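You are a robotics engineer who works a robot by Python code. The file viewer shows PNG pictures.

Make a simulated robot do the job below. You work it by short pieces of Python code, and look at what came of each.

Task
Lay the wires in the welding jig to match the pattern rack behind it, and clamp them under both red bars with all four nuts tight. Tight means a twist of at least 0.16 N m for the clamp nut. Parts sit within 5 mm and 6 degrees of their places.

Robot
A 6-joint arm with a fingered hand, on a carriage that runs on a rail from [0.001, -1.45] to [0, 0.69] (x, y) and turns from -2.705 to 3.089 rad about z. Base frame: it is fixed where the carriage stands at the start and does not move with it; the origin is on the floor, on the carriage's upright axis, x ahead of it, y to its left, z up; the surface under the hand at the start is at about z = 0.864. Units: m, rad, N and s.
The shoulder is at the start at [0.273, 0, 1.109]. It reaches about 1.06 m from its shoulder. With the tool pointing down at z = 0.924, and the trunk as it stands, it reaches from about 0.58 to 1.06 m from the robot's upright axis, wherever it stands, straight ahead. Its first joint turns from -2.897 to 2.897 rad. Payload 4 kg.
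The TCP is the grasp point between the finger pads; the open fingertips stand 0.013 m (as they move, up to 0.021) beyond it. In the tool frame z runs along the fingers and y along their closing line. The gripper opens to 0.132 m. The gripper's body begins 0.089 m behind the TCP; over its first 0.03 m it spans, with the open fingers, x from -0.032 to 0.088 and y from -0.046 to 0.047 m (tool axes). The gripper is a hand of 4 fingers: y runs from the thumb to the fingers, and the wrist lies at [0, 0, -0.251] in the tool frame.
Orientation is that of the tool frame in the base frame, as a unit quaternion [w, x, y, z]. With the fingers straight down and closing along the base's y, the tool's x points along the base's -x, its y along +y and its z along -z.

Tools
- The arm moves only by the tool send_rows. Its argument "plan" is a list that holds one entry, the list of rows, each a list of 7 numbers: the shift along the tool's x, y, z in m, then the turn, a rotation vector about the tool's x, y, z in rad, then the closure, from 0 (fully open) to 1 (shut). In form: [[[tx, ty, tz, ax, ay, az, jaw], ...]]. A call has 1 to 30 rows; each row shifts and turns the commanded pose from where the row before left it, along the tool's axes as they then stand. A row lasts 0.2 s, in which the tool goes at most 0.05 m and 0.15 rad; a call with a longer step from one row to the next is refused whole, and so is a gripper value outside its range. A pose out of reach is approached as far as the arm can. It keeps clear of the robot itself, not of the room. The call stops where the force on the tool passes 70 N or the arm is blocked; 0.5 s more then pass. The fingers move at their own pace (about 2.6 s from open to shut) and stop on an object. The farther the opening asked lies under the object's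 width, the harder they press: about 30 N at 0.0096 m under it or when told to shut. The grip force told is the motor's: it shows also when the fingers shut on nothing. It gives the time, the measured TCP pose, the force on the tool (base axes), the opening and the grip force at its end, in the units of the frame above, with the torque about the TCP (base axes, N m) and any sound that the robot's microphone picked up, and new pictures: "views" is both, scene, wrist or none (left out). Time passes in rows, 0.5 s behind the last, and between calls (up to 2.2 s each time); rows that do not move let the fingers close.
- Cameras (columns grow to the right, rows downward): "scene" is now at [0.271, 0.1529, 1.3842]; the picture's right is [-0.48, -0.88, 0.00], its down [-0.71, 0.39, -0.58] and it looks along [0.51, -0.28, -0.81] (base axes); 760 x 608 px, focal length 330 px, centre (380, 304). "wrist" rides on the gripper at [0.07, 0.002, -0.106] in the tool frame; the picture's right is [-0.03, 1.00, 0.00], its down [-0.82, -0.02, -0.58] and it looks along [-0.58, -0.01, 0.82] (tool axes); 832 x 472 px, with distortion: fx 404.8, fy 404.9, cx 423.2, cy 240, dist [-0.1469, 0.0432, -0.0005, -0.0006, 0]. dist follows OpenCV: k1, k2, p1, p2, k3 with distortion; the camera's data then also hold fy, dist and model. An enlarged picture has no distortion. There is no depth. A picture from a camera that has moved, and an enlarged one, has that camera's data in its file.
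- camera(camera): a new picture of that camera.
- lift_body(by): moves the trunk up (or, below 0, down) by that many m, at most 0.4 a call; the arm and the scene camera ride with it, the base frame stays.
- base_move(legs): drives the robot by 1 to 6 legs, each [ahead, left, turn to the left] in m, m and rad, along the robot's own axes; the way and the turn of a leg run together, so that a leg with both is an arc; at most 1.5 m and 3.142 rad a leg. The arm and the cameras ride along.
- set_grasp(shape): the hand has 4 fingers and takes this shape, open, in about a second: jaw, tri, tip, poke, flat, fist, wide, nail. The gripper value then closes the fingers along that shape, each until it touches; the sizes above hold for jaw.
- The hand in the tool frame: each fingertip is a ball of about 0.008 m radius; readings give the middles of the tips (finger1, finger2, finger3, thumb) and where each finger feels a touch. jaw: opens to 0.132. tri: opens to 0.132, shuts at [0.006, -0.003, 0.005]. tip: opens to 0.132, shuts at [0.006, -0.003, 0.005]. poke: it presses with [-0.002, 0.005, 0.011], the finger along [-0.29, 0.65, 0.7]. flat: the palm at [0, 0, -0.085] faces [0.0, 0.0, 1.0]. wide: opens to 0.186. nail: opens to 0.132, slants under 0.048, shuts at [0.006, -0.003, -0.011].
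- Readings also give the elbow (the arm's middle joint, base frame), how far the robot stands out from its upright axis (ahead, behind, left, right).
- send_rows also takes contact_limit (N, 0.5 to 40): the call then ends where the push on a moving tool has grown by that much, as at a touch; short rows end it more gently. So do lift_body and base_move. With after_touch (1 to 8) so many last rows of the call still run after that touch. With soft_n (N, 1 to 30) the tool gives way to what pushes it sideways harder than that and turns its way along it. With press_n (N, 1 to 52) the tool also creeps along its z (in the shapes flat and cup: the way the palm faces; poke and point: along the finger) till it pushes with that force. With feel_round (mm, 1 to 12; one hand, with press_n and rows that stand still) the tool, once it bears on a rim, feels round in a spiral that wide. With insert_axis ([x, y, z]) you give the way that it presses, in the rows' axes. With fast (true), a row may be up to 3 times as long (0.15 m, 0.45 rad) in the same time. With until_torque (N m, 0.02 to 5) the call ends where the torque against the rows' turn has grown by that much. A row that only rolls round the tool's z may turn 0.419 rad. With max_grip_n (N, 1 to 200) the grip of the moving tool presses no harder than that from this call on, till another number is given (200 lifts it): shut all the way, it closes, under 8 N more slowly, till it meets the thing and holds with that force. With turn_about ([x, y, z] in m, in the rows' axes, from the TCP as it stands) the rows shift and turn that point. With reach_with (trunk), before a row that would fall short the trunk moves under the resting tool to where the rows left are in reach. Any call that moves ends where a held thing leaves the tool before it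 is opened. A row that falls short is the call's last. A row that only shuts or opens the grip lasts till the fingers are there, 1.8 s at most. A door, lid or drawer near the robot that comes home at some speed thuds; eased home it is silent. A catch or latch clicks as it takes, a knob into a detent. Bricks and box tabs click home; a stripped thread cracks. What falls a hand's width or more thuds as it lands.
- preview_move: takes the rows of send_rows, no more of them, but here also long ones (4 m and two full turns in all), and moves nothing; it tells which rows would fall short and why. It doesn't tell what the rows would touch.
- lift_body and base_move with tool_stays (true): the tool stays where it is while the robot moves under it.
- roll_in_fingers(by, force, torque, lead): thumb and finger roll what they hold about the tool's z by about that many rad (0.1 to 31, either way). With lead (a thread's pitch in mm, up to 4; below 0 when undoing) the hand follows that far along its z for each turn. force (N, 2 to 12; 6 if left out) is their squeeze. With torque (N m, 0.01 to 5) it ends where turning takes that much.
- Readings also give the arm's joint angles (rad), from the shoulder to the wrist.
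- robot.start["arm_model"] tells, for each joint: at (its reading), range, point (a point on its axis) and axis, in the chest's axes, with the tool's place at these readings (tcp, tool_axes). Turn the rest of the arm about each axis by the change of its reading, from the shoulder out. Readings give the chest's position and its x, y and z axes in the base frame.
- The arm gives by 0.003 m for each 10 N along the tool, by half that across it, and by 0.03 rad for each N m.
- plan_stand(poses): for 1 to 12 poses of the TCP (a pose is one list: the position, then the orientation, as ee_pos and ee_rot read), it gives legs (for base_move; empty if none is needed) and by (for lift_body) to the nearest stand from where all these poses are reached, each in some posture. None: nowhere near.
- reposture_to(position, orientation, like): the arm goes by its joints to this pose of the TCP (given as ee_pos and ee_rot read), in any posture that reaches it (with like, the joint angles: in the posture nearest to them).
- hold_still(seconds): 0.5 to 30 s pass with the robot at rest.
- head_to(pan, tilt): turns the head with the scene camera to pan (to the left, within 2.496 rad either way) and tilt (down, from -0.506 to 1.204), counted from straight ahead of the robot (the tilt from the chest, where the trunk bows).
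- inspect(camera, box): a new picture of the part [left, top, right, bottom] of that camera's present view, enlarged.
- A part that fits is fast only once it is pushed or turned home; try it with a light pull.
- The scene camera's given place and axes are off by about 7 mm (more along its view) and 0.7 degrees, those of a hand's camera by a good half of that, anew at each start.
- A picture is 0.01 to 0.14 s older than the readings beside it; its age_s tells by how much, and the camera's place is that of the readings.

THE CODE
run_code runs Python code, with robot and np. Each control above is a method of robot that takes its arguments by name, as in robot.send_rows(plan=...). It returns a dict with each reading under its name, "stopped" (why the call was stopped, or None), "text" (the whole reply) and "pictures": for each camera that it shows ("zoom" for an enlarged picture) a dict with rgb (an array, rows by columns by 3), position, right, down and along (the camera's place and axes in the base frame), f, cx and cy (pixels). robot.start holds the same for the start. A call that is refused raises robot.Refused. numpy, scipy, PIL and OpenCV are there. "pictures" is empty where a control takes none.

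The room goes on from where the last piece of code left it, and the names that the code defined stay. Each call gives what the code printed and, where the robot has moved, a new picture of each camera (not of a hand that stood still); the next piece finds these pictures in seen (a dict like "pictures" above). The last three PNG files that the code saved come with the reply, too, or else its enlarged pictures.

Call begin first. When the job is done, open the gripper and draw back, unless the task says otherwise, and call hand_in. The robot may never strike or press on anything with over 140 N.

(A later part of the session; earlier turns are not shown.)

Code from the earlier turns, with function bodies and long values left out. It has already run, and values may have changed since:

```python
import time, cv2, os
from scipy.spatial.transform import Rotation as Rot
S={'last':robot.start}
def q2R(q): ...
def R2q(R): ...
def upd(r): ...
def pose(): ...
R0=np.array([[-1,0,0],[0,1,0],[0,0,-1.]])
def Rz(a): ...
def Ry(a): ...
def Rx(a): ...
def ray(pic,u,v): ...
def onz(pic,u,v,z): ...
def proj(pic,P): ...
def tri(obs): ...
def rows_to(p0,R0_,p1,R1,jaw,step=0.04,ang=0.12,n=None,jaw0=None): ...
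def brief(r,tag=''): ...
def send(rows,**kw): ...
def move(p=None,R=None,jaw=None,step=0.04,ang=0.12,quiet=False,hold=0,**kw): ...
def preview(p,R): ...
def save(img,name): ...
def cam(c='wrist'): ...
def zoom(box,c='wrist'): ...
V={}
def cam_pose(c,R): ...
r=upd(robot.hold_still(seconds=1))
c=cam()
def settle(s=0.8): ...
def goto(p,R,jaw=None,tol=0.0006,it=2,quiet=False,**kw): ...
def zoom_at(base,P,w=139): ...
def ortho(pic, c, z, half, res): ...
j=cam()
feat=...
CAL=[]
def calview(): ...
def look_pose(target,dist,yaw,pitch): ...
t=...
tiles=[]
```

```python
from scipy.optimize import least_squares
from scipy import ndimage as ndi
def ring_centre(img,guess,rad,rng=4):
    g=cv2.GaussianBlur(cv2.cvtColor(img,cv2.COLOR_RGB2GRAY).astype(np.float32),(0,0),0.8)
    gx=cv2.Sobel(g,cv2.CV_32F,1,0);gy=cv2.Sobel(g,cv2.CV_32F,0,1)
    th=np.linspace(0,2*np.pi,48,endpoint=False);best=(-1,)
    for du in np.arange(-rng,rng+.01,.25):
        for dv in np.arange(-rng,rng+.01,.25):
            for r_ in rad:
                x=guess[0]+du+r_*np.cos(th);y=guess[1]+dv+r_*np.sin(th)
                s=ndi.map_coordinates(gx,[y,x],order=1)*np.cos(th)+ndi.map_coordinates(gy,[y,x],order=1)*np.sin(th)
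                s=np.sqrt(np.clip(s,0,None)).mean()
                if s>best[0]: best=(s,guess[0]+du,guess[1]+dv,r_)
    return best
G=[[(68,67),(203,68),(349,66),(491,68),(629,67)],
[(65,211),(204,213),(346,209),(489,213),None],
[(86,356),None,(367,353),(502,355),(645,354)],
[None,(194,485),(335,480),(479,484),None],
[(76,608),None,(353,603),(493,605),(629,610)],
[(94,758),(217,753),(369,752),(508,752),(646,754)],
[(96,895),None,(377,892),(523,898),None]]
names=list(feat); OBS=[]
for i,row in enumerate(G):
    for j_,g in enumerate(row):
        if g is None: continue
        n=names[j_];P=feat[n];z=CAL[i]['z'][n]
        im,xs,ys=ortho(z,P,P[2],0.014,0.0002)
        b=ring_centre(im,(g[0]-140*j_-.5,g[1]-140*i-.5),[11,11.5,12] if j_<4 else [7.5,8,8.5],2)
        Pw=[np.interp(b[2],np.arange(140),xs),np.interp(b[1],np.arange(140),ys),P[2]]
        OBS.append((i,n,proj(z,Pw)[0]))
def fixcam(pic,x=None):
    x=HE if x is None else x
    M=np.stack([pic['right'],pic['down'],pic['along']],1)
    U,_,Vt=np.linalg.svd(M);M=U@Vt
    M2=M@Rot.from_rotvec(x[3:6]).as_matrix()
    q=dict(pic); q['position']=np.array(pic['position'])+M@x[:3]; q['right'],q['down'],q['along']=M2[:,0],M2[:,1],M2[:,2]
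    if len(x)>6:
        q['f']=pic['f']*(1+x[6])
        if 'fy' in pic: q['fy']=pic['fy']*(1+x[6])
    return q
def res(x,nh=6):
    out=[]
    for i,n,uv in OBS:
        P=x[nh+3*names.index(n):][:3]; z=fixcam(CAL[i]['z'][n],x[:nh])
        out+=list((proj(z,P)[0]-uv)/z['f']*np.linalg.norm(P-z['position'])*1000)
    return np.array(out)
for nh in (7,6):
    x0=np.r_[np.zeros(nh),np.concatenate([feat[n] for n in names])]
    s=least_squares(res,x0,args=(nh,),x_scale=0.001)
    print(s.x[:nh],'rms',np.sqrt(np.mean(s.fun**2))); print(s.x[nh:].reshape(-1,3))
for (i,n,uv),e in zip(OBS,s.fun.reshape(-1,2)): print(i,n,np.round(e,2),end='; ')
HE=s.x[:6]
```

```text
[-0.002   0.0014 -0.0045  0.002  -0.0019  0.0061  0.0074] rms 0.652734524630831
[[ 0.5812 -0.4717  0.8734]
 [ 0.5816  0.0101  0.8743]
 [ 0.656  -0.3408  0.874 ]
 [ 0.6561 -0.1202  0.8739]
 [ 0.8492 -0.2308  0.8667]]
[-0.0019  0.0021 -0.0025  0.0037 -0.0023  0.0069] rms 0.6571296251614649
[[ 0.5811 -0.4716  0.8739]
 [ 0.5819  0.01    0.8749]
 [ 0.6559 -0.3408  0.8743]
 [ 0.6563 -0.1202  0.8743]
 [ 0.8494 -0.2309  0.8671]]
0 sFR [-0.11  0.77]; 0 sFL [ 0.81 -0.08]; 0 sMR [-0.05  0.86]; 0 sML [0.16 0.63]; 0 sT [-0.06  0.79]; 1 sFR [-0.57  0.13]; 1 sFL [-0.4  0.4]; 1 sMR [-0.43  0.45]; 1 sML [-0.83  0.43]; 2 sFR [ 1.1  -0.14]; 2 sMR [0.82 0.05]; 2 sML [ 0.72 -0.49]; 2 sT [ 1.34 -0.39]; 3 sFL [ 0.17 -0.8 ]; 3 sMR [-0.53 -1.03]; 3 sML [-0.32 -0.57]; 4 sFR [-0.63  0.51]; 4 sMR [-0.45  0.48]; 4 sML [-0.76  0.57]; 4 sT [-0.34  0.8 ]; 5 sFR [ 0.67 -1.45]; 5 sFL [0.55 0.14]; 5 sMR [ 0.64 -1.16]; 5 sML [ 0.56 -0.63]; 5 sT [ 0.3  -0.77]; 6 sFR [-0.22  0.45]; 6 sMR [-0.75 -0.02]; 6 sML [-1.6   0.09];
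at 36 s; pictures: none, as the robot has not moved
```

```python
def hires(box=(0,0,832,472),k=3,c='wrist'):
    W,H=(832,472) if c=='wrist' else (760,608)
    tw,th=W/k,H/k
    nx=int(np.ceil((box[2]-box[0])/(tw*0.88)-0.14)); ny=int(np.ceil((box[3]-box[1])/(th*0.88)-0.14))
    zs=[]
    for t in (np.linspace(box[1],box[3]-th,ny) if ny>1 else [box[1]]):
        for l in (np.linspace(box[0],box[2]-tw,nx) if nx>1 else [box[0]]):
            zs.append(zoom([l,t,min(W,l+tw),min(H,t+th)],c))
    f=max(z['f'] for z in zs)
    x0=min(-z['cx']/z['f'] for z in zs);x1=max((z['rgb'].shape[1]-z['cx'])/z['f'] for z in zs)
    y0=min(-z['cy']/z['f'] for z in zs);y1=max((z['rgb'].shape[0]-z['cy'])/z['f'] for z in zs)
    Wd,Hd=int((x1-x0)*f),int((y1-y0)*f); cx,cy=-x0*f,-y0*f
    acc=np.zeros((Hd,Wd,3),np.float32);ws=np.zeros((Hd,Wd),np.float32)
    for z in zs:
        s_=f/z['f']; M=np.array([[s_,0,cx-.5-s_*(z['cx']-.5)],[0,s_,cy-.5-s_*(z['cy']-.5)]])
        h,w_=z['rgb'].shape[:2]
        wt=np.minimum(np.minimum(np.arange(h)+1,h-np.arange(h))[:,None],np.minimum(np.arange(w_)+1,w_-np.arange(w_))[None,:]).astype(np.float32)
        wv=cv2.warpAffine(wt,M,(Wd,Hd)); acc+=cv2.warpAffine(z['rgb'].astype(np.float32),M,(Wd,Hd),borderMode=cv2.BORDER_REPLICATE)*wv[...,None]; ws+=wv
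    out={k_:zs[0][k_] for k_ in ('position','right','down','along')}
    out.update(rgb=(acc/np.maximum(ws,1e-6)[...,None]).astype(np.uint8),f=f,cx=cx,cy=cy)
    return fixcam(out) if c=='wrist' else out
def crop(pic,c,half,scale=1,name=None,marks=()):
    u,v=(proj(pic,c)[0] if len(c)==3 else c); hx,hy=half
    l,t=int(u-hx),int(v-hy)
    M=np.array([[scale,0,-l*scale+(scale-1)/2],[0,scale,-t*scale+(scale-1)/2]],float)
    im=cv2.warpAffine(pic['rgb'],M,(int(2*hx*scale),int(2*hy*scale)),flags=cv2.INTER_CUBIC)
    q=dict(pic); q.update(rgb=im,f=pic['f']*scale,cx=(pic['cx']-l)*scale,cy=(pic['cy']-t)*scale)
    if 'fy' in pic: q['fy']=pic['fy']*scale
    if name:
        im=im.copy()
        for m in marks:
            a,b=proj(q,m)[0]; cv2.drawMarker(im,(int(a),int(b)),(255,0,255),cv2.MARKER_CROSS,9,1)
        save(im,name)
    return q
SCR={n:s.x[6:].reshape(-1,3)[i].copy() for i,n in enumerate(names)}
for n in names[:4]: SCR[n][2]=0.8743
R=Rz(np.radians(-90))@Ry(-0.1)@R0
p,R=look_pose([0.655,-0.40,0.88],0.26,-90,-0.15); print(p,preview(p,R)[:200])
goto([0.66,-0.25,1.08],R); goto(p,R); settle()
V['h1']=hires((150,0,700,330),4)
print(V['h1']['rgb'].shape)
h=V['h1']; crop(h,[0.655,-0.42,0.89],(600,400),1,'a.png')
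```

```text
[ 0.6565 -0.3049  0.9731] every row is in reach
fingertips at the last pose, as now bent (base frame): [[0.76, -0.286, 0.982], [0.76, -0.321, 0.988], [0.554, -0.322, 0.989], [0.557, -0.286, 0.984]]
 t 40.5 pos [0.6608, -0.2488, 1.0804] rpy [ -0.1  -8.7 -90.3] F [0.6, -0.1, -0.9] T [-0.03, 0.0, -0.02] w 0.1848 g 0.0 stop: None
 t 43.3 pos [0.656, -0.3058, 0.9727] rpy [  0.   -8.8 -90.2] F [-0.7, -0.2, 0.7] T [0.01, 0.03, 0.0] w 0.1848 g 0.0 stop: None
(1443, 2464, 3)
at 44 s; pictures: scene, wrist, a.png
```

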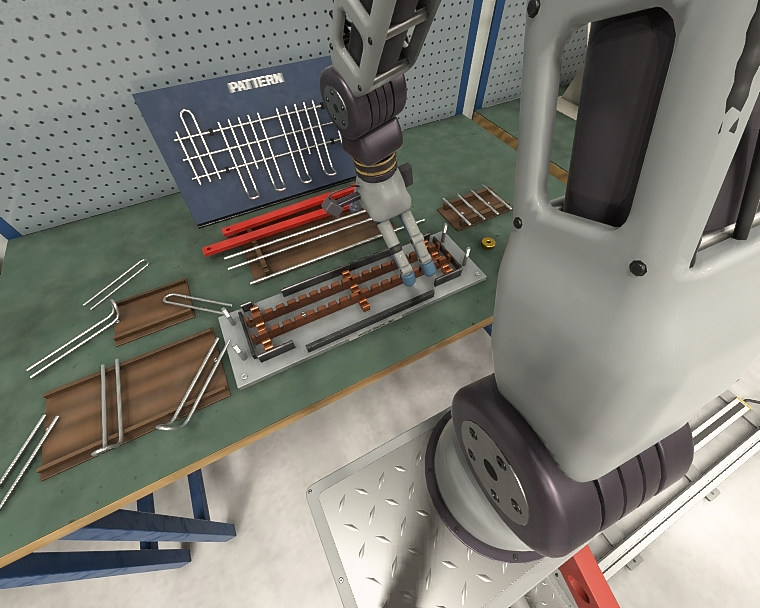

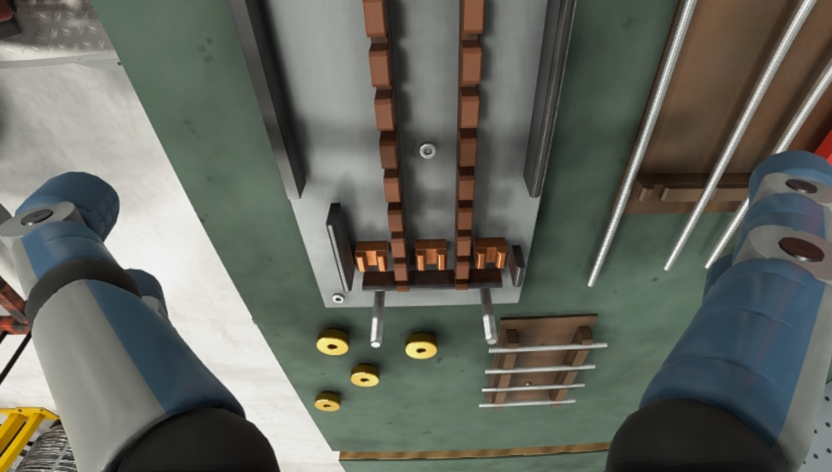

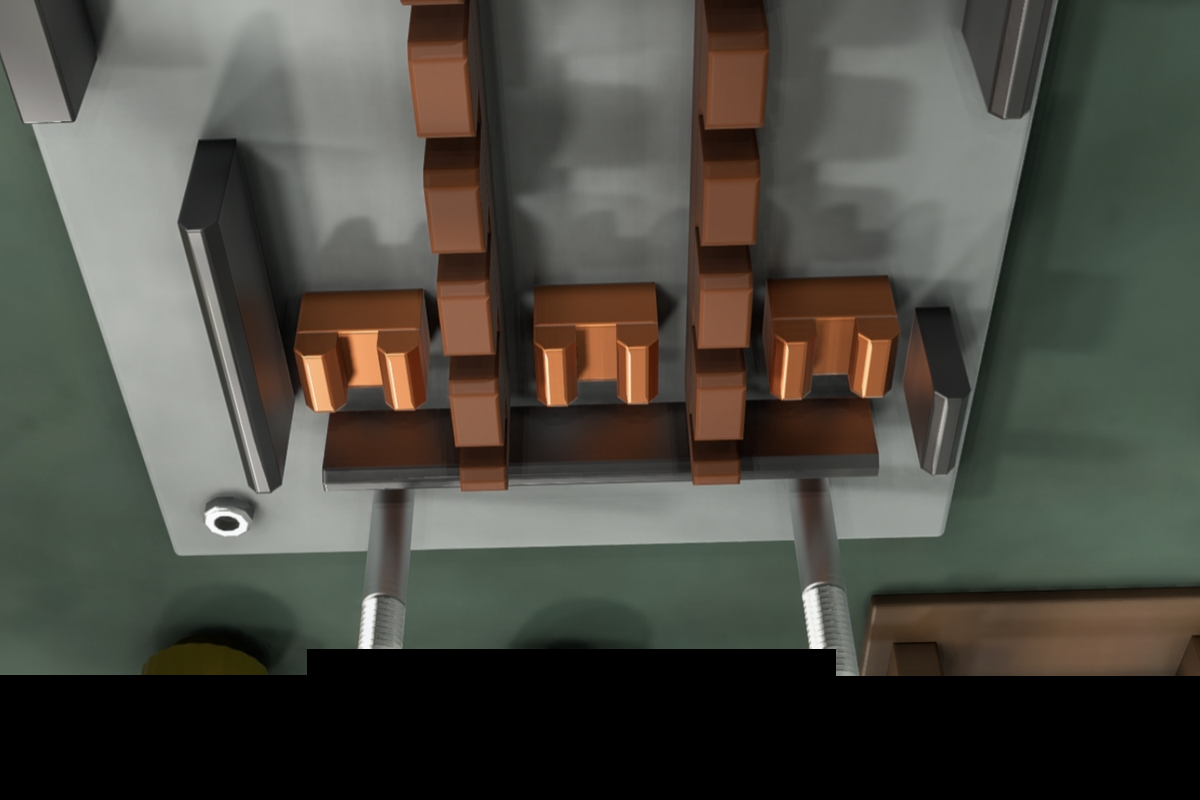

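```python
V['h1']=hires((200,60,640,420),3)
goto([0.66,-0.30,1.05],Rz(np.radians(-45))@R0,quiet=True)
p,R=look_pose([0.675,-0.40,0.88],0.25,0,0.55); print(p,preview(p,R)[:100])
goto(p,R); settle(); V['h2']=hires((150,0,700,330),3)
p,R=look_pose([0.675,-0.06,0.88],0.25,0,0.55); print(p,preview(p,R)[:100])
goto(p,R); settle(); V['h3']=hires((150,0,700,330),3)
p,R=look_pose([0.675,-0.40,0.88],0.27,0,-0.1); print(p,preview(p,R)[:300])
a=ortho(V['h2'],[0.656,-0.40],0.89,(0.1,0.12),0.0002)[0]; save(a,'a.png')
a=ortho(V['h3'],[0.656,-0.06],0.89,(0.1,0.12),0.0002)[0]; save(a,'b.png')
```

```text
[ 0.6629 -0.3987  1.0025] every row is in reach
fingertips at the last pose, as now bent (base frame): [[0.654, -0.295, 1.022]
 t 51.0 pos [0.6636, -0.3973, 1.0029] rpy [-0.1 31.6 -0. ] F [-0.4, 0.4, 0.0] T [0.0, 0.02, 0.01] w 0.1848 g 0.2 stop: None
[ 0.6629 -0.0587  1.0025] every row is in reach
fingertips at the last pose, as now bent (base frame): [[0.655, 0.043, 1.026],
 t 55.8 pos [0.662, -0.0589, 1.0013] rpy [-0.3 31.7 -0.3] F [-0.4, -0.7, 0.1] T [0.0, 0.02, 0.04] w 0.1848 g 0.0 stop: None
[ 0.5781 -0.3984  0.9853] every row is in reach
fingertips at the last pose, as now bent (base frame): [[0.558, -0.297, 0.997], [0.594, -0.297, 1.001], [0.594, -0.503, 1.0], [0.558, -0.5, 0.998]]
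at 57 s; pictures: scene, wrist, a.png, b.png
```

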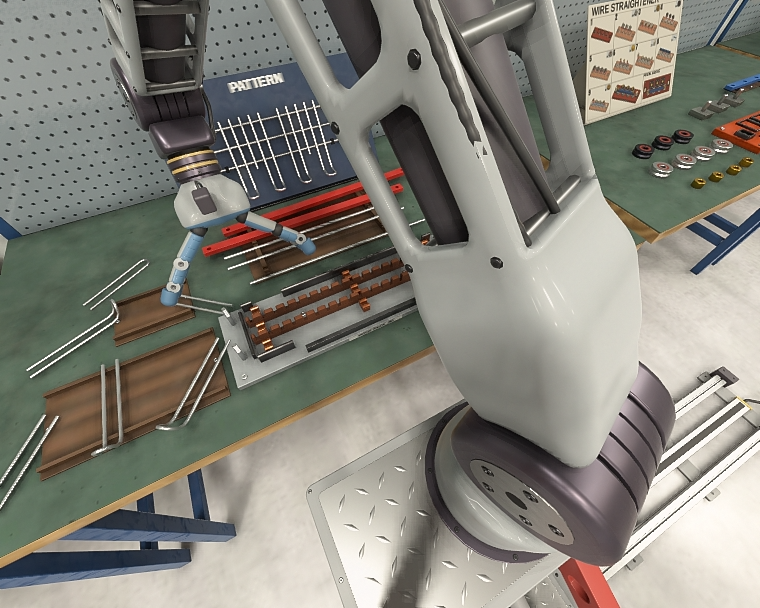

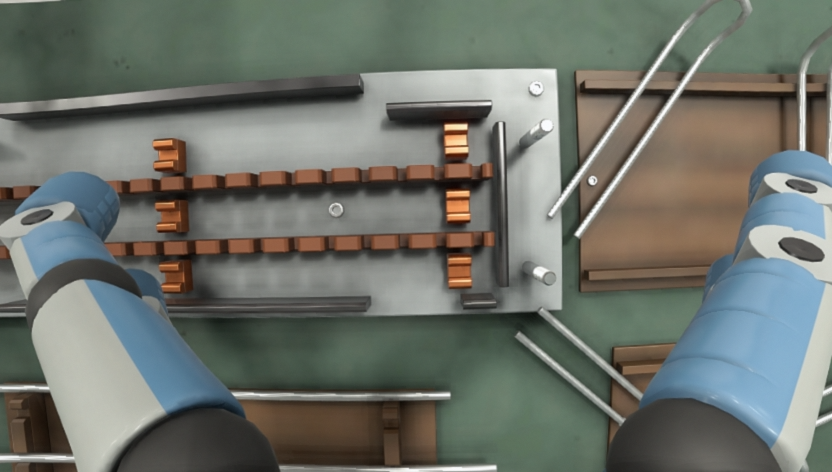

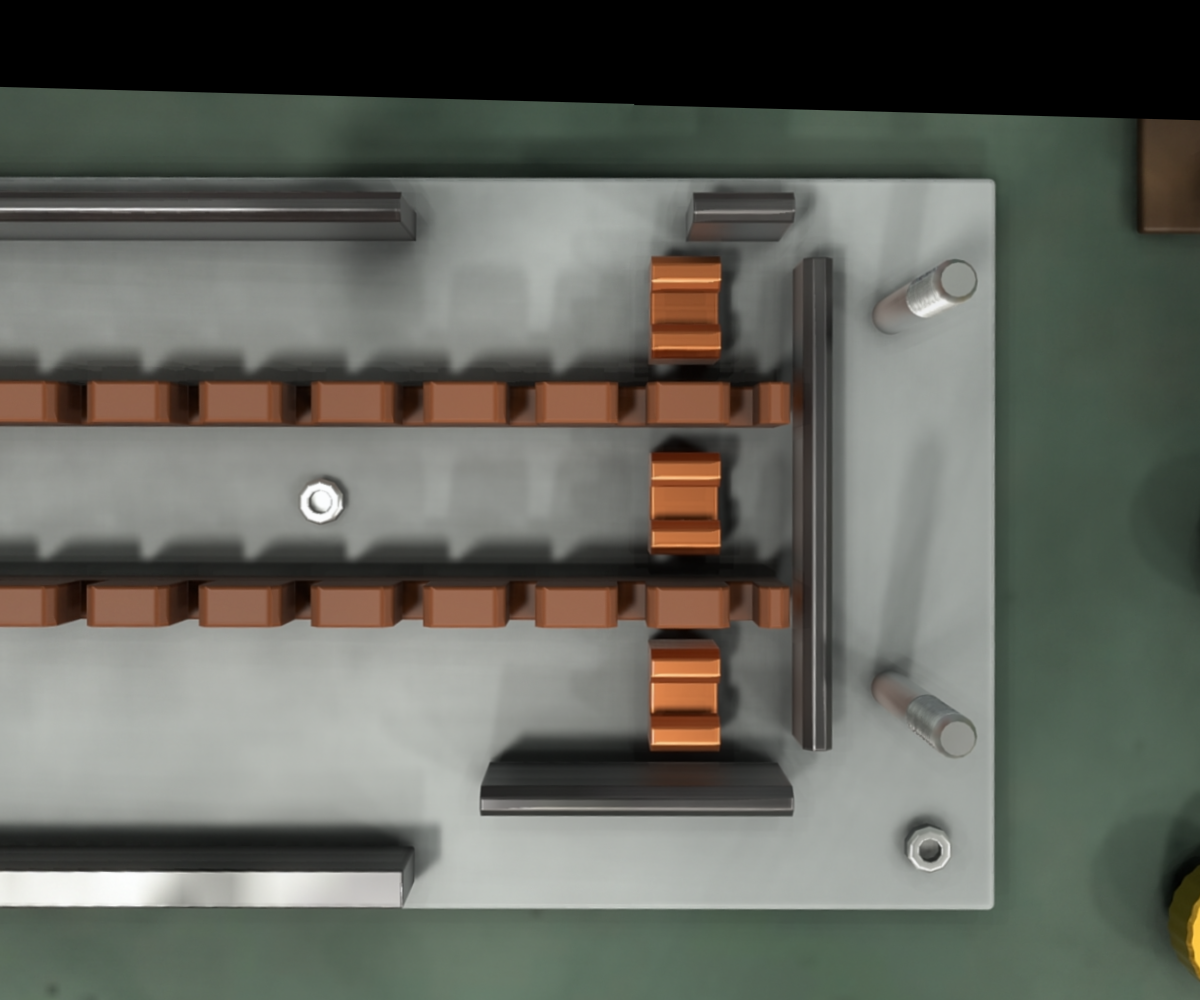

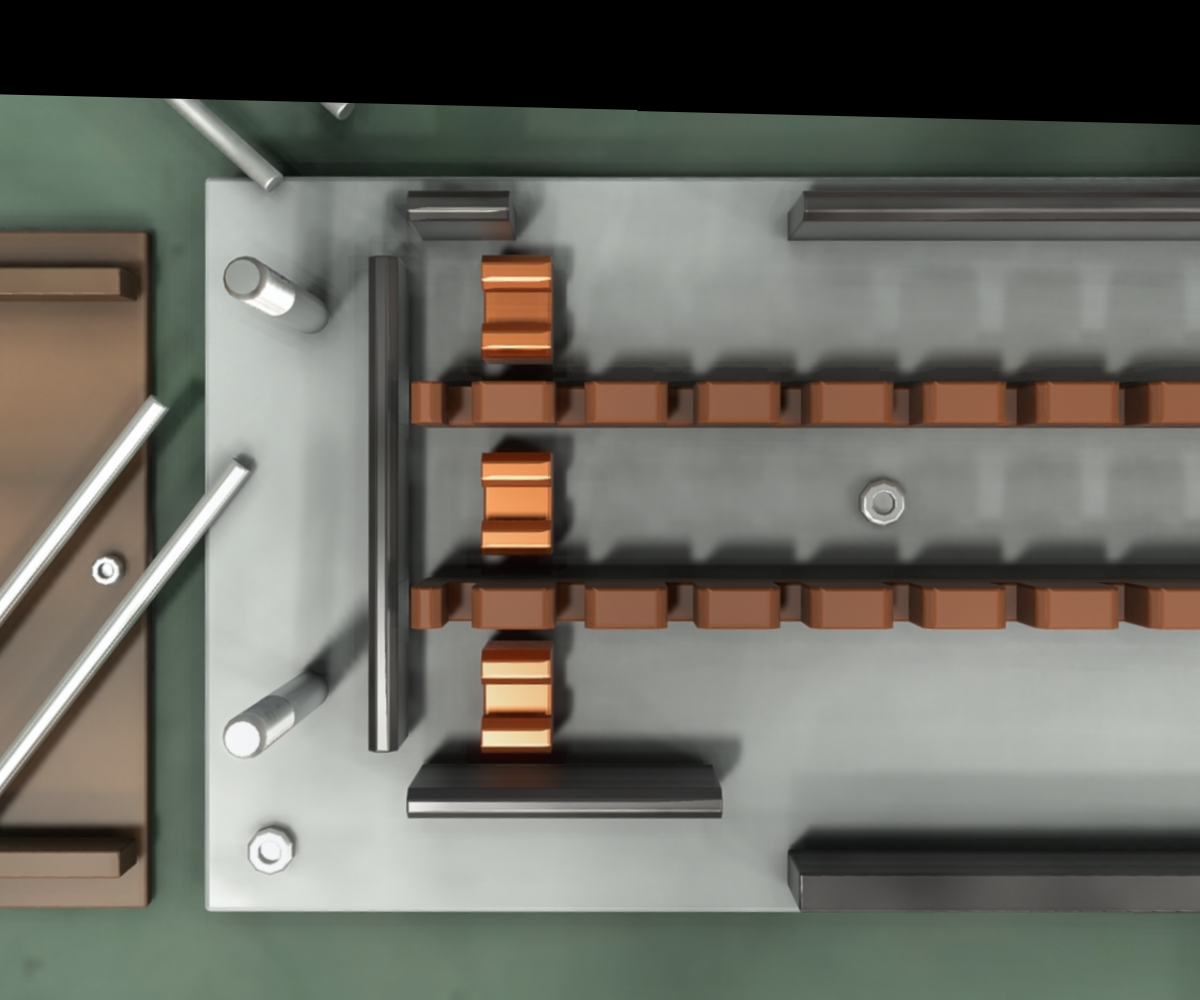

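```python
goto([0.62,-0.40,1.02],R0,quiet=True)
p,R=look_pose([0.675,-0.40,0.88],0.27,0,-0.1)
goto(p,R); settle(); V['h4']=hires((150,40,700,380),3)
class OV:
    def __init__(s,pic,c,z,half,res,name=None,grid=False):
        s.pic=pic;s.c=c;s.z=z;s.half=(half,half) if np.isscalar(half) else half;s.res=res
        s.im=ortho(pic,c,z,half,res)[0]
        if name: save(s.im,name)
    def P(s,u,v): return np.array([s.c[0]+s.half[0]-v*s.res,s.c[1]+s.half[1]-u*s.res,s.z])
    def o(s,u,v):
        a=proj(s.pic,s.P(u,v))[0]; return (s.pic,a[0],a[1])
    def at(s,u,v,z): return onz(*s.o(u,v),z)
    def px(s,P):
        q=onz(s.pic,*proj(s.pic,P)[0],s.z); return np.array([(s.c[1]+s.half[1]-q[1])/s.res,(s.c[0]+s.half[0]-q[0])/s.res])
o2=OV(V['h2'],[0.656,-0.40],0.89,(0.1,0.12),0.0002)
o3=OV(V['h3'],[0.656,-0.06],0.89,(0.1,0.12),0.0002)
o4=OV(V['h4'],[0.666,-0.40],0.89,(0.1,0.12),0.0002,'a.png')
o1=OV(V['h1'],[0.656,-0.43],0.89,(0.1,0.12),0.0002,'b.png')
```

```text
t 62.9 pos [0.5768, -0.399, 0.9847] rpy [-0.2 -5.7  0.1] F [-0.5, 0.9, 0.1] T [0.03, -0.02, -0.03] w 0.1848 g 0.0 stop: None
at 64 s; pictures: scene, wrist, a.png, b.png
```

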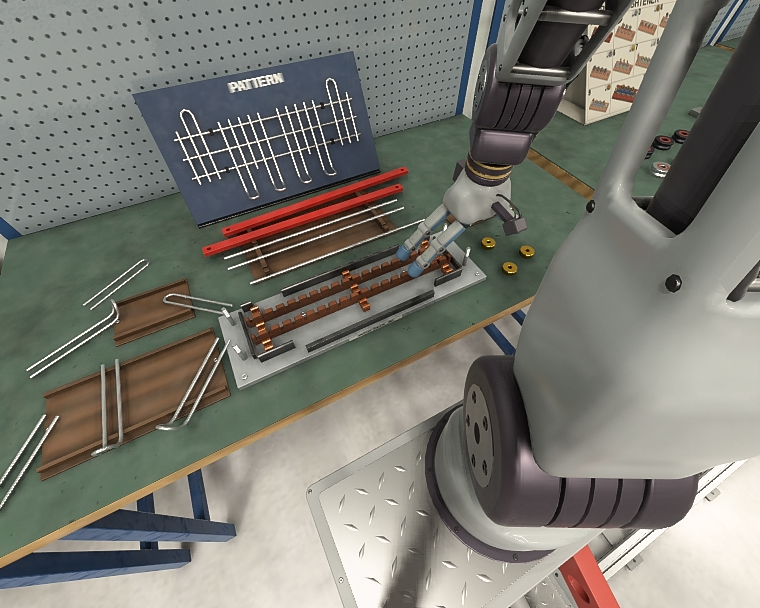

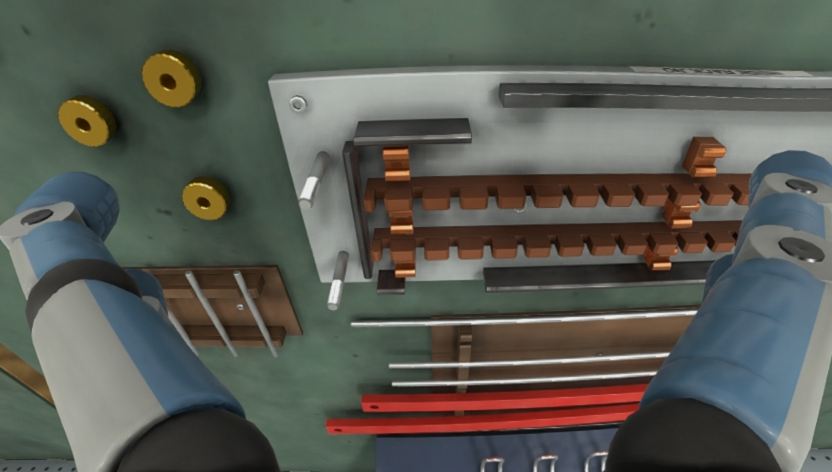

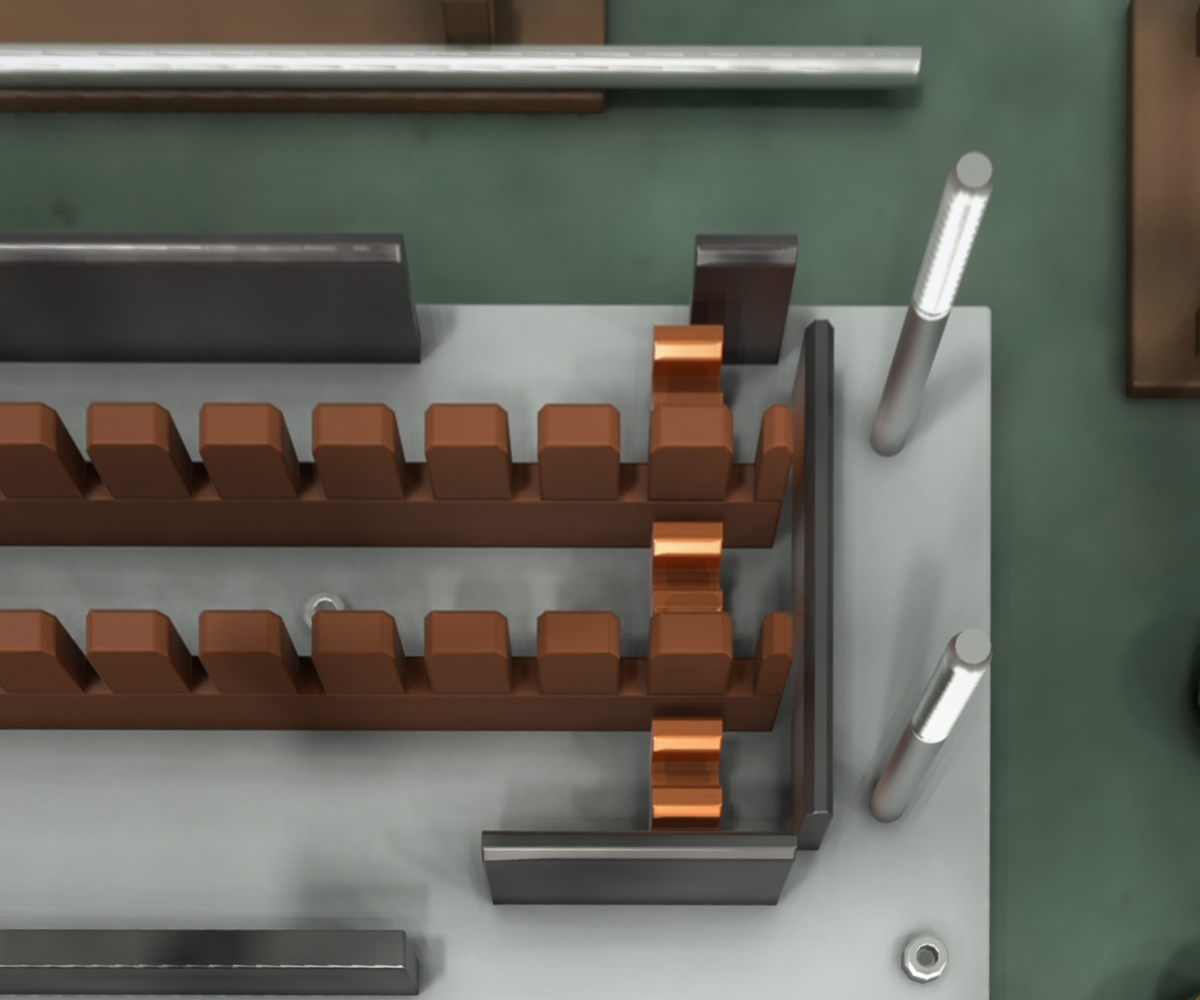

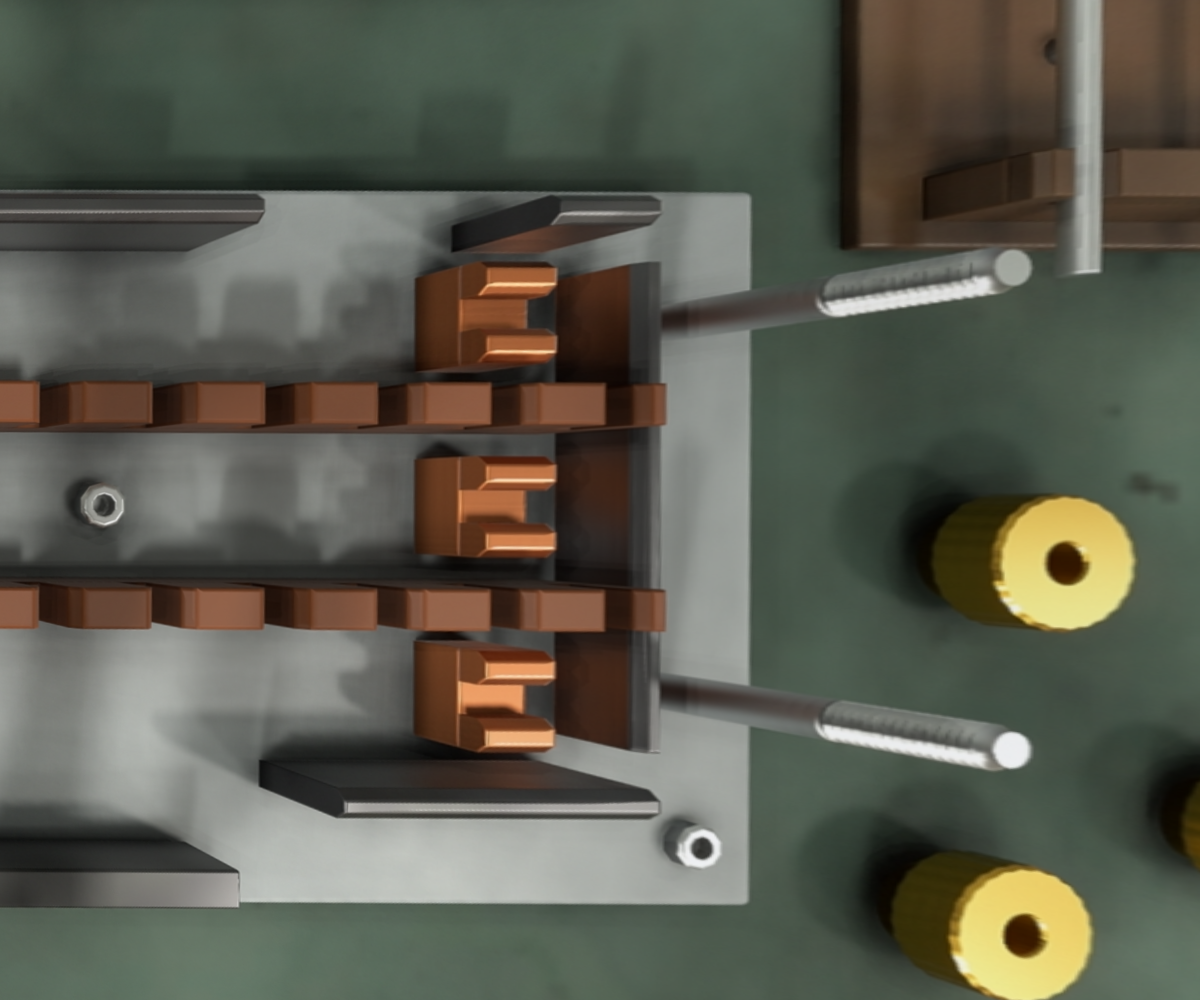

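```python
def T(n,*obs):
    p,e=tri(obs); print(n,p,np.round(np.array(e)*1000,1)); return p
T('screwMR',o2.o(321,501),o4.o(325,611),o1.o(104,505))
T('screwFR',o2.o(930,849),o4.o(926,956),o1.o(702,847))
T('studB',o2.o(957,279),o4.o(974,171),o1.o(1013,268))
T('studF',o2.o(957,738),o4.o(972,647),o1.o(1013,749))
T('threadlowF',o4.o(931,724),o1.o(836,720))
T('plate BR',o2.o(995,180),o4.o(991,308),o1.o(751,194))
T('plate FR',o2.o(994,909),o1.o(748,904))
T('tooth front0 top',o2.o(688,607),o4.o(691,630),o1.o(570,609))
T('tooth back0 top',o2.o(688,402),o4.o(691,425),o1.o(570,402))
T('slot bottom front edge 1',o2.o(631,621),o4.o(634,695))
T('slot bottom back edge 1 (front comb)',o2.o(631,583),o4.o(634,658))
T('saddle mid top back ridge',o2.o(686,468),o4.o(687,535),o1.o(522,472))
T('saddle mid floor',o2.o(686,503),o1.o(492,507))
T('saddle front floor',o2.o(686,696),o1.o(491,697))
T('saddle back floor',o2.o(686,308),o1.o(493,315))
T('front short stop top R',o2.o(794,805),o4.o(797,842),o1.o(660,806))
T('front short stop top L',o2.o(481,805),o4.o(482,842),o1.o(345,806))
T('front short stop inner bottom L',o2.o(492,762),o1.o(260,760))
T('back short stop top R',o2.o(795,205),o4.o(798,244),o1.o(661,208))
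T('back short stop top L',o2.o(693,205),o4.o(696,244),o1.o(560,208))
T('back short stop inner bottom L',o2.o(686,240),o1.o(452,252))
T('back long stop top R',o2.o(402,205),o4.o(403,243),o1.o(265,207))
T('back long stop inner bottom R',o2.o(416,240),o4.o(421,362),o1.o(188,250))
T('front long top R back',o2.o(404,871),o4.o(405,931),o1.o(239,872))
T('front long top R front',o2.o(403,907),o4.o(405,967),o1.o(239,908))
T('end stop top F',o2.o(818,750),o4.o(820,812),o1.o(653,752))
T('end stop inner bottom B',o2.o(794,270),o1.o(556,275))
for i,u in enumerate([741,633,521,409,297,185,73]): print(i,o2.at(u,607,0.896))
for i,u in enumerate([459,570,682,794,906,1018,1130]): print(i,o3.at(u,607,0.896))
```

```text
screwMR [ 0.6553 -0.3406  0.8743] [0.2 0.2 0.3]
screwFR [ 0.5809 -0.4704  0.8743] [0.4 0.1 0.3]
studB [ 0.6948 -0.4626  0.9209] [0.6 0.4 0.5]
studF [ 0.6149 -0.4625  0.9207] [0.3 0.2 0.2]
threadlowF [ 0.6146 -0.4626  0.9003] [0.1 0.1]
plate BR [ 0.7241 -0.4855  0.8712] [0.5 0.3 0.4]
plate FR [ 0.5669 -0.4851  0.8707] [0.3 0.3]
tooth front0 top [ 0.6352 -0.4173  0.8962] [0.2 0.4 0.3]
tooth back0 top [ 0.6751 -0.4173  0.8961] [0.2 0.3 0.2]
slot bottom front edge 1 [ 0.631  -0.4067  0.8839] [0.3 0.3]
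slot bottom back edge 1 (front comb) [ 0.6388 -0.4067  0.8836] [0.3 0.3]
saddle mid top back ridge [ 0.662  -0.4176  0.8867] [0.5 0.2 0.3]
saddle mid floor [ 0.6549 -0.4179  0.8809] [0.3 0.3]
saddle front floor [ 0.6148 -0.4179  0.8807] [0.2 0.2]
saddle back floor [ 0.6952 -0.4179  0.8812] [0.4 0.4]
front short stop top R [ 0.5959 -0.4385  0.893 ] [0.2 0.3 0.2]
front short stop top L [ 0.5959 -0.3766  0.893 ] [0.1 0.3 0.2]
front short stop inner bottom L [ 0.5989 -0.3767  0.8712] [0.2 0.2]
back short stop top R [ 0.7139 -0.4388  0.8929] [0.5 0.2 0.4]
back short stop top L [ 0.7139 -0.4187  0.893 ] [0.5 0.2 0.4]
back short stop inner bottom L [ 0.7111 -0.4186  0.8719] [0.4 0.4]
back long stop top R [ 0.7141 -0.361   0.8928] [0.3 0.2 0.4]
back long stop inner bottom R [ 0.7114 -0.3606  0.8719] [0.2 0.4 0.3]
front long top R back [ 0.5807 -0.3603  0.8871] [0.1 0.3 0.4]
front long top R front [ 0.5734 -0.3602  0.8871] [0.1 0.3 0.4]
end stop top F [ 0.6051 -0.4444  0.887 ] [0.3 0.3 0.3]
end stop inner bottom B [ 0.7054 -0.4418  0.8715] [0.3 0.3]
0 [ 0.6353 -0.4275  0.896 ]
1 [ 0.6353 -0.4064  0.896 ]
2 [ 0.6353 -0.3846  0.896 ]
3 [ 0.6353 -0.3627  0.896 ]
4 [ 0.6353 -0.3409  0.896 ]
5 [ 0.6353 -0.319   0.896 ]
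6 [ 0.6353 -0.2972  0.896 ]
0 [ 0.6352 -0.0325  0.896 ]
1 [ 0.6352 -0.0541  0.896 ]
2 [ 0.6352 -0.076   0.896 ]
3 [ 0.6352 -0.0978  0.896 ]
4 [ 0.6352 -0.1197  0.896 ]
5 [ 0.6352 -0.1415  0.896 ]
6 [ 0.6352 -0.1634  0.896 ]
at 64 s; pictures: none, as the robot has not moved
```

```python
XC,YC=0.6555,-0.2305
goto([0.62,-0.25,1.10],R0)
def grip(j,n=1,**kw):
    r=send([[0,0,0,0,0,0,float(j)]]*n,**kw); return r
TIPS={}
ims=[];ims2=[]
for sh in ('jaw','tri','tip','nail'):
    upd(robot.set_grasp(shape=sh)); S['jaw']=0
    for j in (0.5,0.7,0.8,0.9,0.95,1.0):
        r=grip(j,2); TIPS[sh,j]=r['fingertips']; print(sh,j,r['gripper_width'],r['grasp_force'],r['fingertips'])
        if j==0.9:
            s_=cam('scene'); u,v=proj(s_,pose()[0]+[0,0,0.03])[0]
            ims.append(zoom([u-63,v-55,u+63,v+45],'scene')['rgb'][::2,::2][:300,:380]); ims2.append(cam()['rgb'][100:472,220:640])
    grip(0.0)
save(np.vstack([np.hstack(ims[:2]),np.hstack(ims[2:])]),'a.png')
save(np.vstack([np.hstack(ims2[:2]),np.hstack(ims2[2:])]),'b.png')
```

```text
t 66.6 pos [0.6205, -0.2505, 1.1009] rpy [0.1 0.1 0.2] F [0.2, 0.9, 0.2] T [0.02, 0.0, 0.02] w 0.1848 g 0.1 stop: None
jaw 0.5 0.066 0.1 [[0.0187, 0.0407, 0.005], [-0.0177, 0.0406, 0.0049], [-0.0176, -0.0403, 0.0058], [0.018, -0.0408, 0.0054]]
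jaw 0.7 0.0387 0.1 [[0.0182, 0.0277, 0.0053], [-0.0168, 0.0277, 0.0051], [-0.0181, -0.0271, 0.0056], [0.018, -0.0271, 0.0047]]
jaw 0.8 0.0238 0.0 [[0.0182, 0.0196, 0.0047], [-0.0183, 0.0186, 0.0054], [-0.0178, -0.0189, 0.0046], [0.019, -0.0202, 0.0051]]
jaw 0.9 0.0136 0.0 [[0.0179, 0.0126, 0.0058], [-0.0177, 0.013, 0.0046], [-0.0177, -0.0137, 0.0045], [0.0184, -0.0137, 0.0052]]
jaw 0.95 0.0067 0.1 [[0.0175, 0.0106, 0.0057], [-0.0181, 0.0112, 0.0048], [-0.019, -0.0114, 0.0053], [0.0177, -0.0111, 0.0052]]
jaw 1.0 0.0 30.4 [[0.0179, 0.0064, 0.0045], [-0.018, 0.0051, 0.005], [-0.0179, -0.0044, 0.0045], [0.0178, -0.0024, 0.0038]]
tri 0.5 0.0652 0.0 [[0.0176, 0.0413, 0.0042], [-0.0179, 0.0403, 0.0044], [-0.019, -0.0414, 0.0053], [0.0186, -0.0405, 0.0046]]
tri 0.7 0.0381 0.1 [[0.0182, 0.0271, 0.0044], [-0.0175, 0.0267, 0.0053], [-0.0185, -0.0274, 0.005], [0.0187, -0.0273, 0.0062]]
tri 0.8 0.0261 0.1 [[0.0182, 0.0192, 0.0054], [-0.0183, 0.0201, 0.0057], [-0.0184, -0.0209, 0.0057], [0.0177, -0.0202, 0.005]]
tri 0.9 0.0124 0.1 [[0.0178, 0.0134, 0.0046], [-0.0184, 0.0141, 0.0055], [-0.018, -0.0135, 0.0047], [0.0184, -0.0144, 0.0044]]
tri 0.95 0.0056 0.0 [[0.0182, 0.0102, 0.0049], [-0.018, 0.0107, 0.0048], [-0.0177, -0.0088, 0.0043], [0.0175, -0.0101, 0.005]]
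tri 1.0 0.0001 30.4 [[0.0185, 0.0049, 0.0045], [-0.0181, 0.0049, 0.0036], [-0.0185, -0.0055, 0.005], [0.0177, -0.0047, 0.0042]]
tip 0.5 0.065 0.1 [[0.0184, 0.039, 0.0049], [-0.0182, 0.0405, 0.0057], [-0.0184, -0.0402, 0.0045], [0.018, -0.0413, 0.0061]]
tip 0.7 0.0396 0.0 [[0.0183, 0.028, 0.0051], [-0.0175, 0.0285, 0.0063], [-0.0182, -0.0281, 0.0048], [0.0175, -0.0277, 0.0055]]
tip 0.8 0.0258 0.0 [[0.0176, 0.021, 0.005], [-0.0173, 0.0208, 0.0056], [-0.0182, -0.0213, 0.0052], [0.0187, -0.0214, 0.0049]]
tip 0.9 0.0117 0.2 [[0.0182, 0.0116, 0.004], [-0.0174, 0.0121, 0.0036], [-0.0179, -0.0115, 0.0039], [0.0184, -0.0133, 0.0048]]
tip 0.95 0.0046 0.0 [[0.0186, 0.0099, 0.0052], [-0.0177, 0.0099, 0.0053], [-0.0178, -0.0104, 0.0056], [0.0182, -0.011, 0.0046]]
tip 1.0 0.0 30.1 [[0.0176, 0.0049, 0.0034], [-0.0177, 0.0048, 0.0039], [-0.0179, -0.0053, 0.0034], [0.0179, -0.0041, 0.0038]]
nail 0.5 0.0662 0.0 [[0.0181, 0.0375, 0.0012], [-0.0185, 0.0384, 0.0011], [-0.0179, -0.039, 0.0012], [0.0178, -0.0403, 0.0018]]
nail 0.7 0.0333 0.0 [[0.0178, 0.0177, -0.0155], [-0.0183, 0.0184, -0.0151], [-0.0186, -0.018, -0.0151], [0.0183, -0.0242, -0.013]]
nail 0.8 0.0252 0.0 [[0.0184, 0.0197, -0.0108], [-0.0177, 0.0218, -0.0104], [-0.0177, -0.0216, -0.0106], [0.0183, -0.0207, -0.0111]]
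nail 0.9 0.0122 0.0 [[0.0178, 0.0144, -0.0106], [-0.0179, 0.0141, -0.0106], [-0.0183, -0.0142, -0.0114], [0.0173, -0.0141, -0.0115]]
nail 0.95 0.0054 0.0 [[0.0187, 0.0101, -0.0116], [-0.0184, 0.0096, -0.0107], [-0.0181, -0.011, -0.0109], [0.0182, -0.0114, -0.0093]]
nail 1.0 0.0001 30.2 [[0.019, 0.0056, -0.0121], [-0.0183, 0.0043, -0.0123], [-0.0178, -0.0051, -0.0122], [0.0178, -0.0039, -0.012]]
at 109 s; pictures: scene, wrist, a.png, b.png
```

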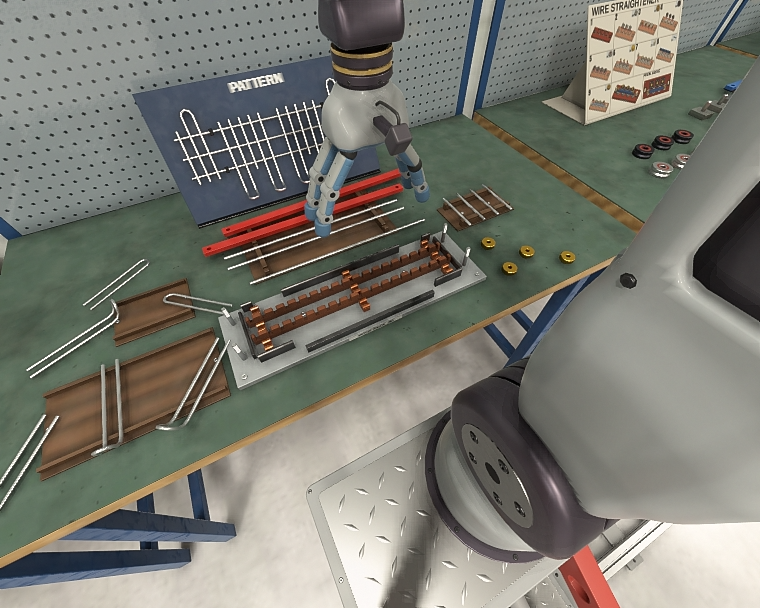

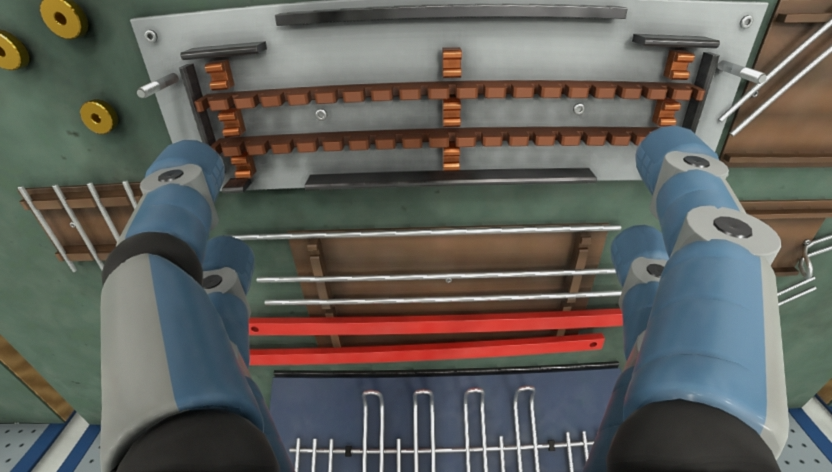

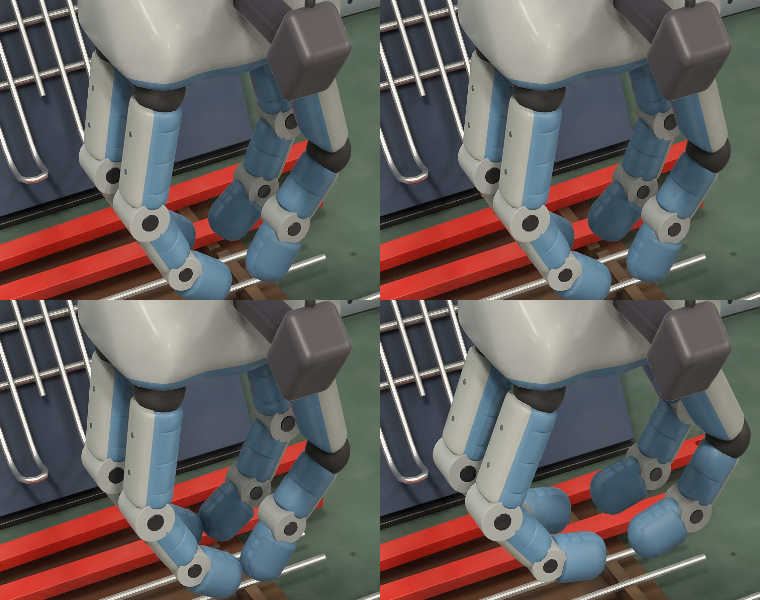

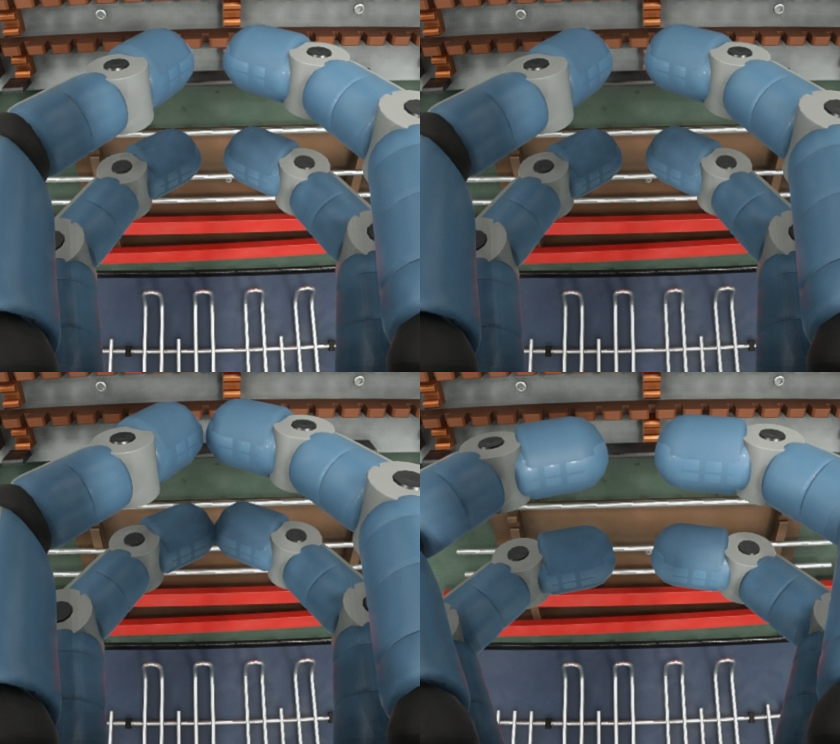

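```python
upd(robot.set_grasp(shape='jaw')); S['jaw']=0
sp=cam('scene')['position']; print(sp)
tgt=np.array([0.62,sp[1],1.27])
R=Ry(0.30)@R0
print(preview(tgt,R)[:200])
goto(tgt,R)
r=upd(robot.head_to(pan=0.0,tilt=0.3))
ims=[]
def handprofile(res=0.0001):
    p,R=pose(); s_=cam('scene'); c=p+R@[0.018,0,-0.01]; u,v=proj(s_,c)[0]
    z=zoom([u-63,v-50,u+63,v+50],'scene')
    ys=np.arange(-0.05,0.05,res); zs=np.arange(-0.04,0.022,res); Z,Y=np.meshgrid(zs,ys,indexing='ij')
    P=p+np.stack([np.full(Y.size,0.018),-Y.ravel(),Z.ravel()],1)@R.T
    uv=proj(z,P).astype(np.float32)-.5
    return cv2.remap(z['rgb'],uv[:,0].reshape(Y.shape),uv[:,1].reshape(Y.shape),cv2.INTER_LINEAR)
for j in (0.78,0.95):
    r=grip(j,3); print(r['gripper_width'],r['fingertips']); ims.append(handprofile(0.0002))
upd(robot.set_grasp(shape='nail'))
for j in (0.78,0.95):
    r=grip(j,3); r=grip(j,5); print(r['gripper_width'],r['fingertips']); ims.append(handprofile(0.0002))
save(np.vstack([np.hstack(ims[:2]),np.hstack(ims[2:])]),'a.png')
```

```text
[ 0.2709 -0.0926  1.3842]
every row is in reach
fingertips at the last pose, as now bent (base frame): [[0.602, -0.019, 1.272], [0.636, -0.019, 1.261], [0.636, -0.167, 1.261], [0.601, -0.167, 1.272]]
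 t 113.0 pos [0.6193, -0.0925, 1.2705] rpy [ 0.2 17.2 -0.3] F [0.5, -0.5, 0.3] T [0.02, -0.01, 0.0] w 0.1317 g 0.0 stop: None
0.0298 [[0.0182, 0.0213, 0.0052], [-0.0187, 0.0213, 0.0052], [-0.0178, -0.0208, 0.0052], [0.0175, -0.0234, 0.0063]]
0.0079 [[0.0176, 0.0096, 0.0026], [-0.0179, 0.0102, 0.004], [-0.0183, -0.0097, 0.0058], [0.0184, -0.011, 0.0049]]
0.0297 [[0.0181, 0.0227, -0.0104], [-0.0181, 0.0225, -0.0109], [-0.0183, -0.0225, -0.0117], [0.0183, -0.0227, -0.0102]]
0.0069 [[0.0188, 0.011, -0.0111], [-0.0176, 0.0121, -0.0101], [-0.018, -0.0107, -0.0106], [0.0178, -0.0103, -0.011]]
at 127 s; pictures: scene, wrist, a.png
```

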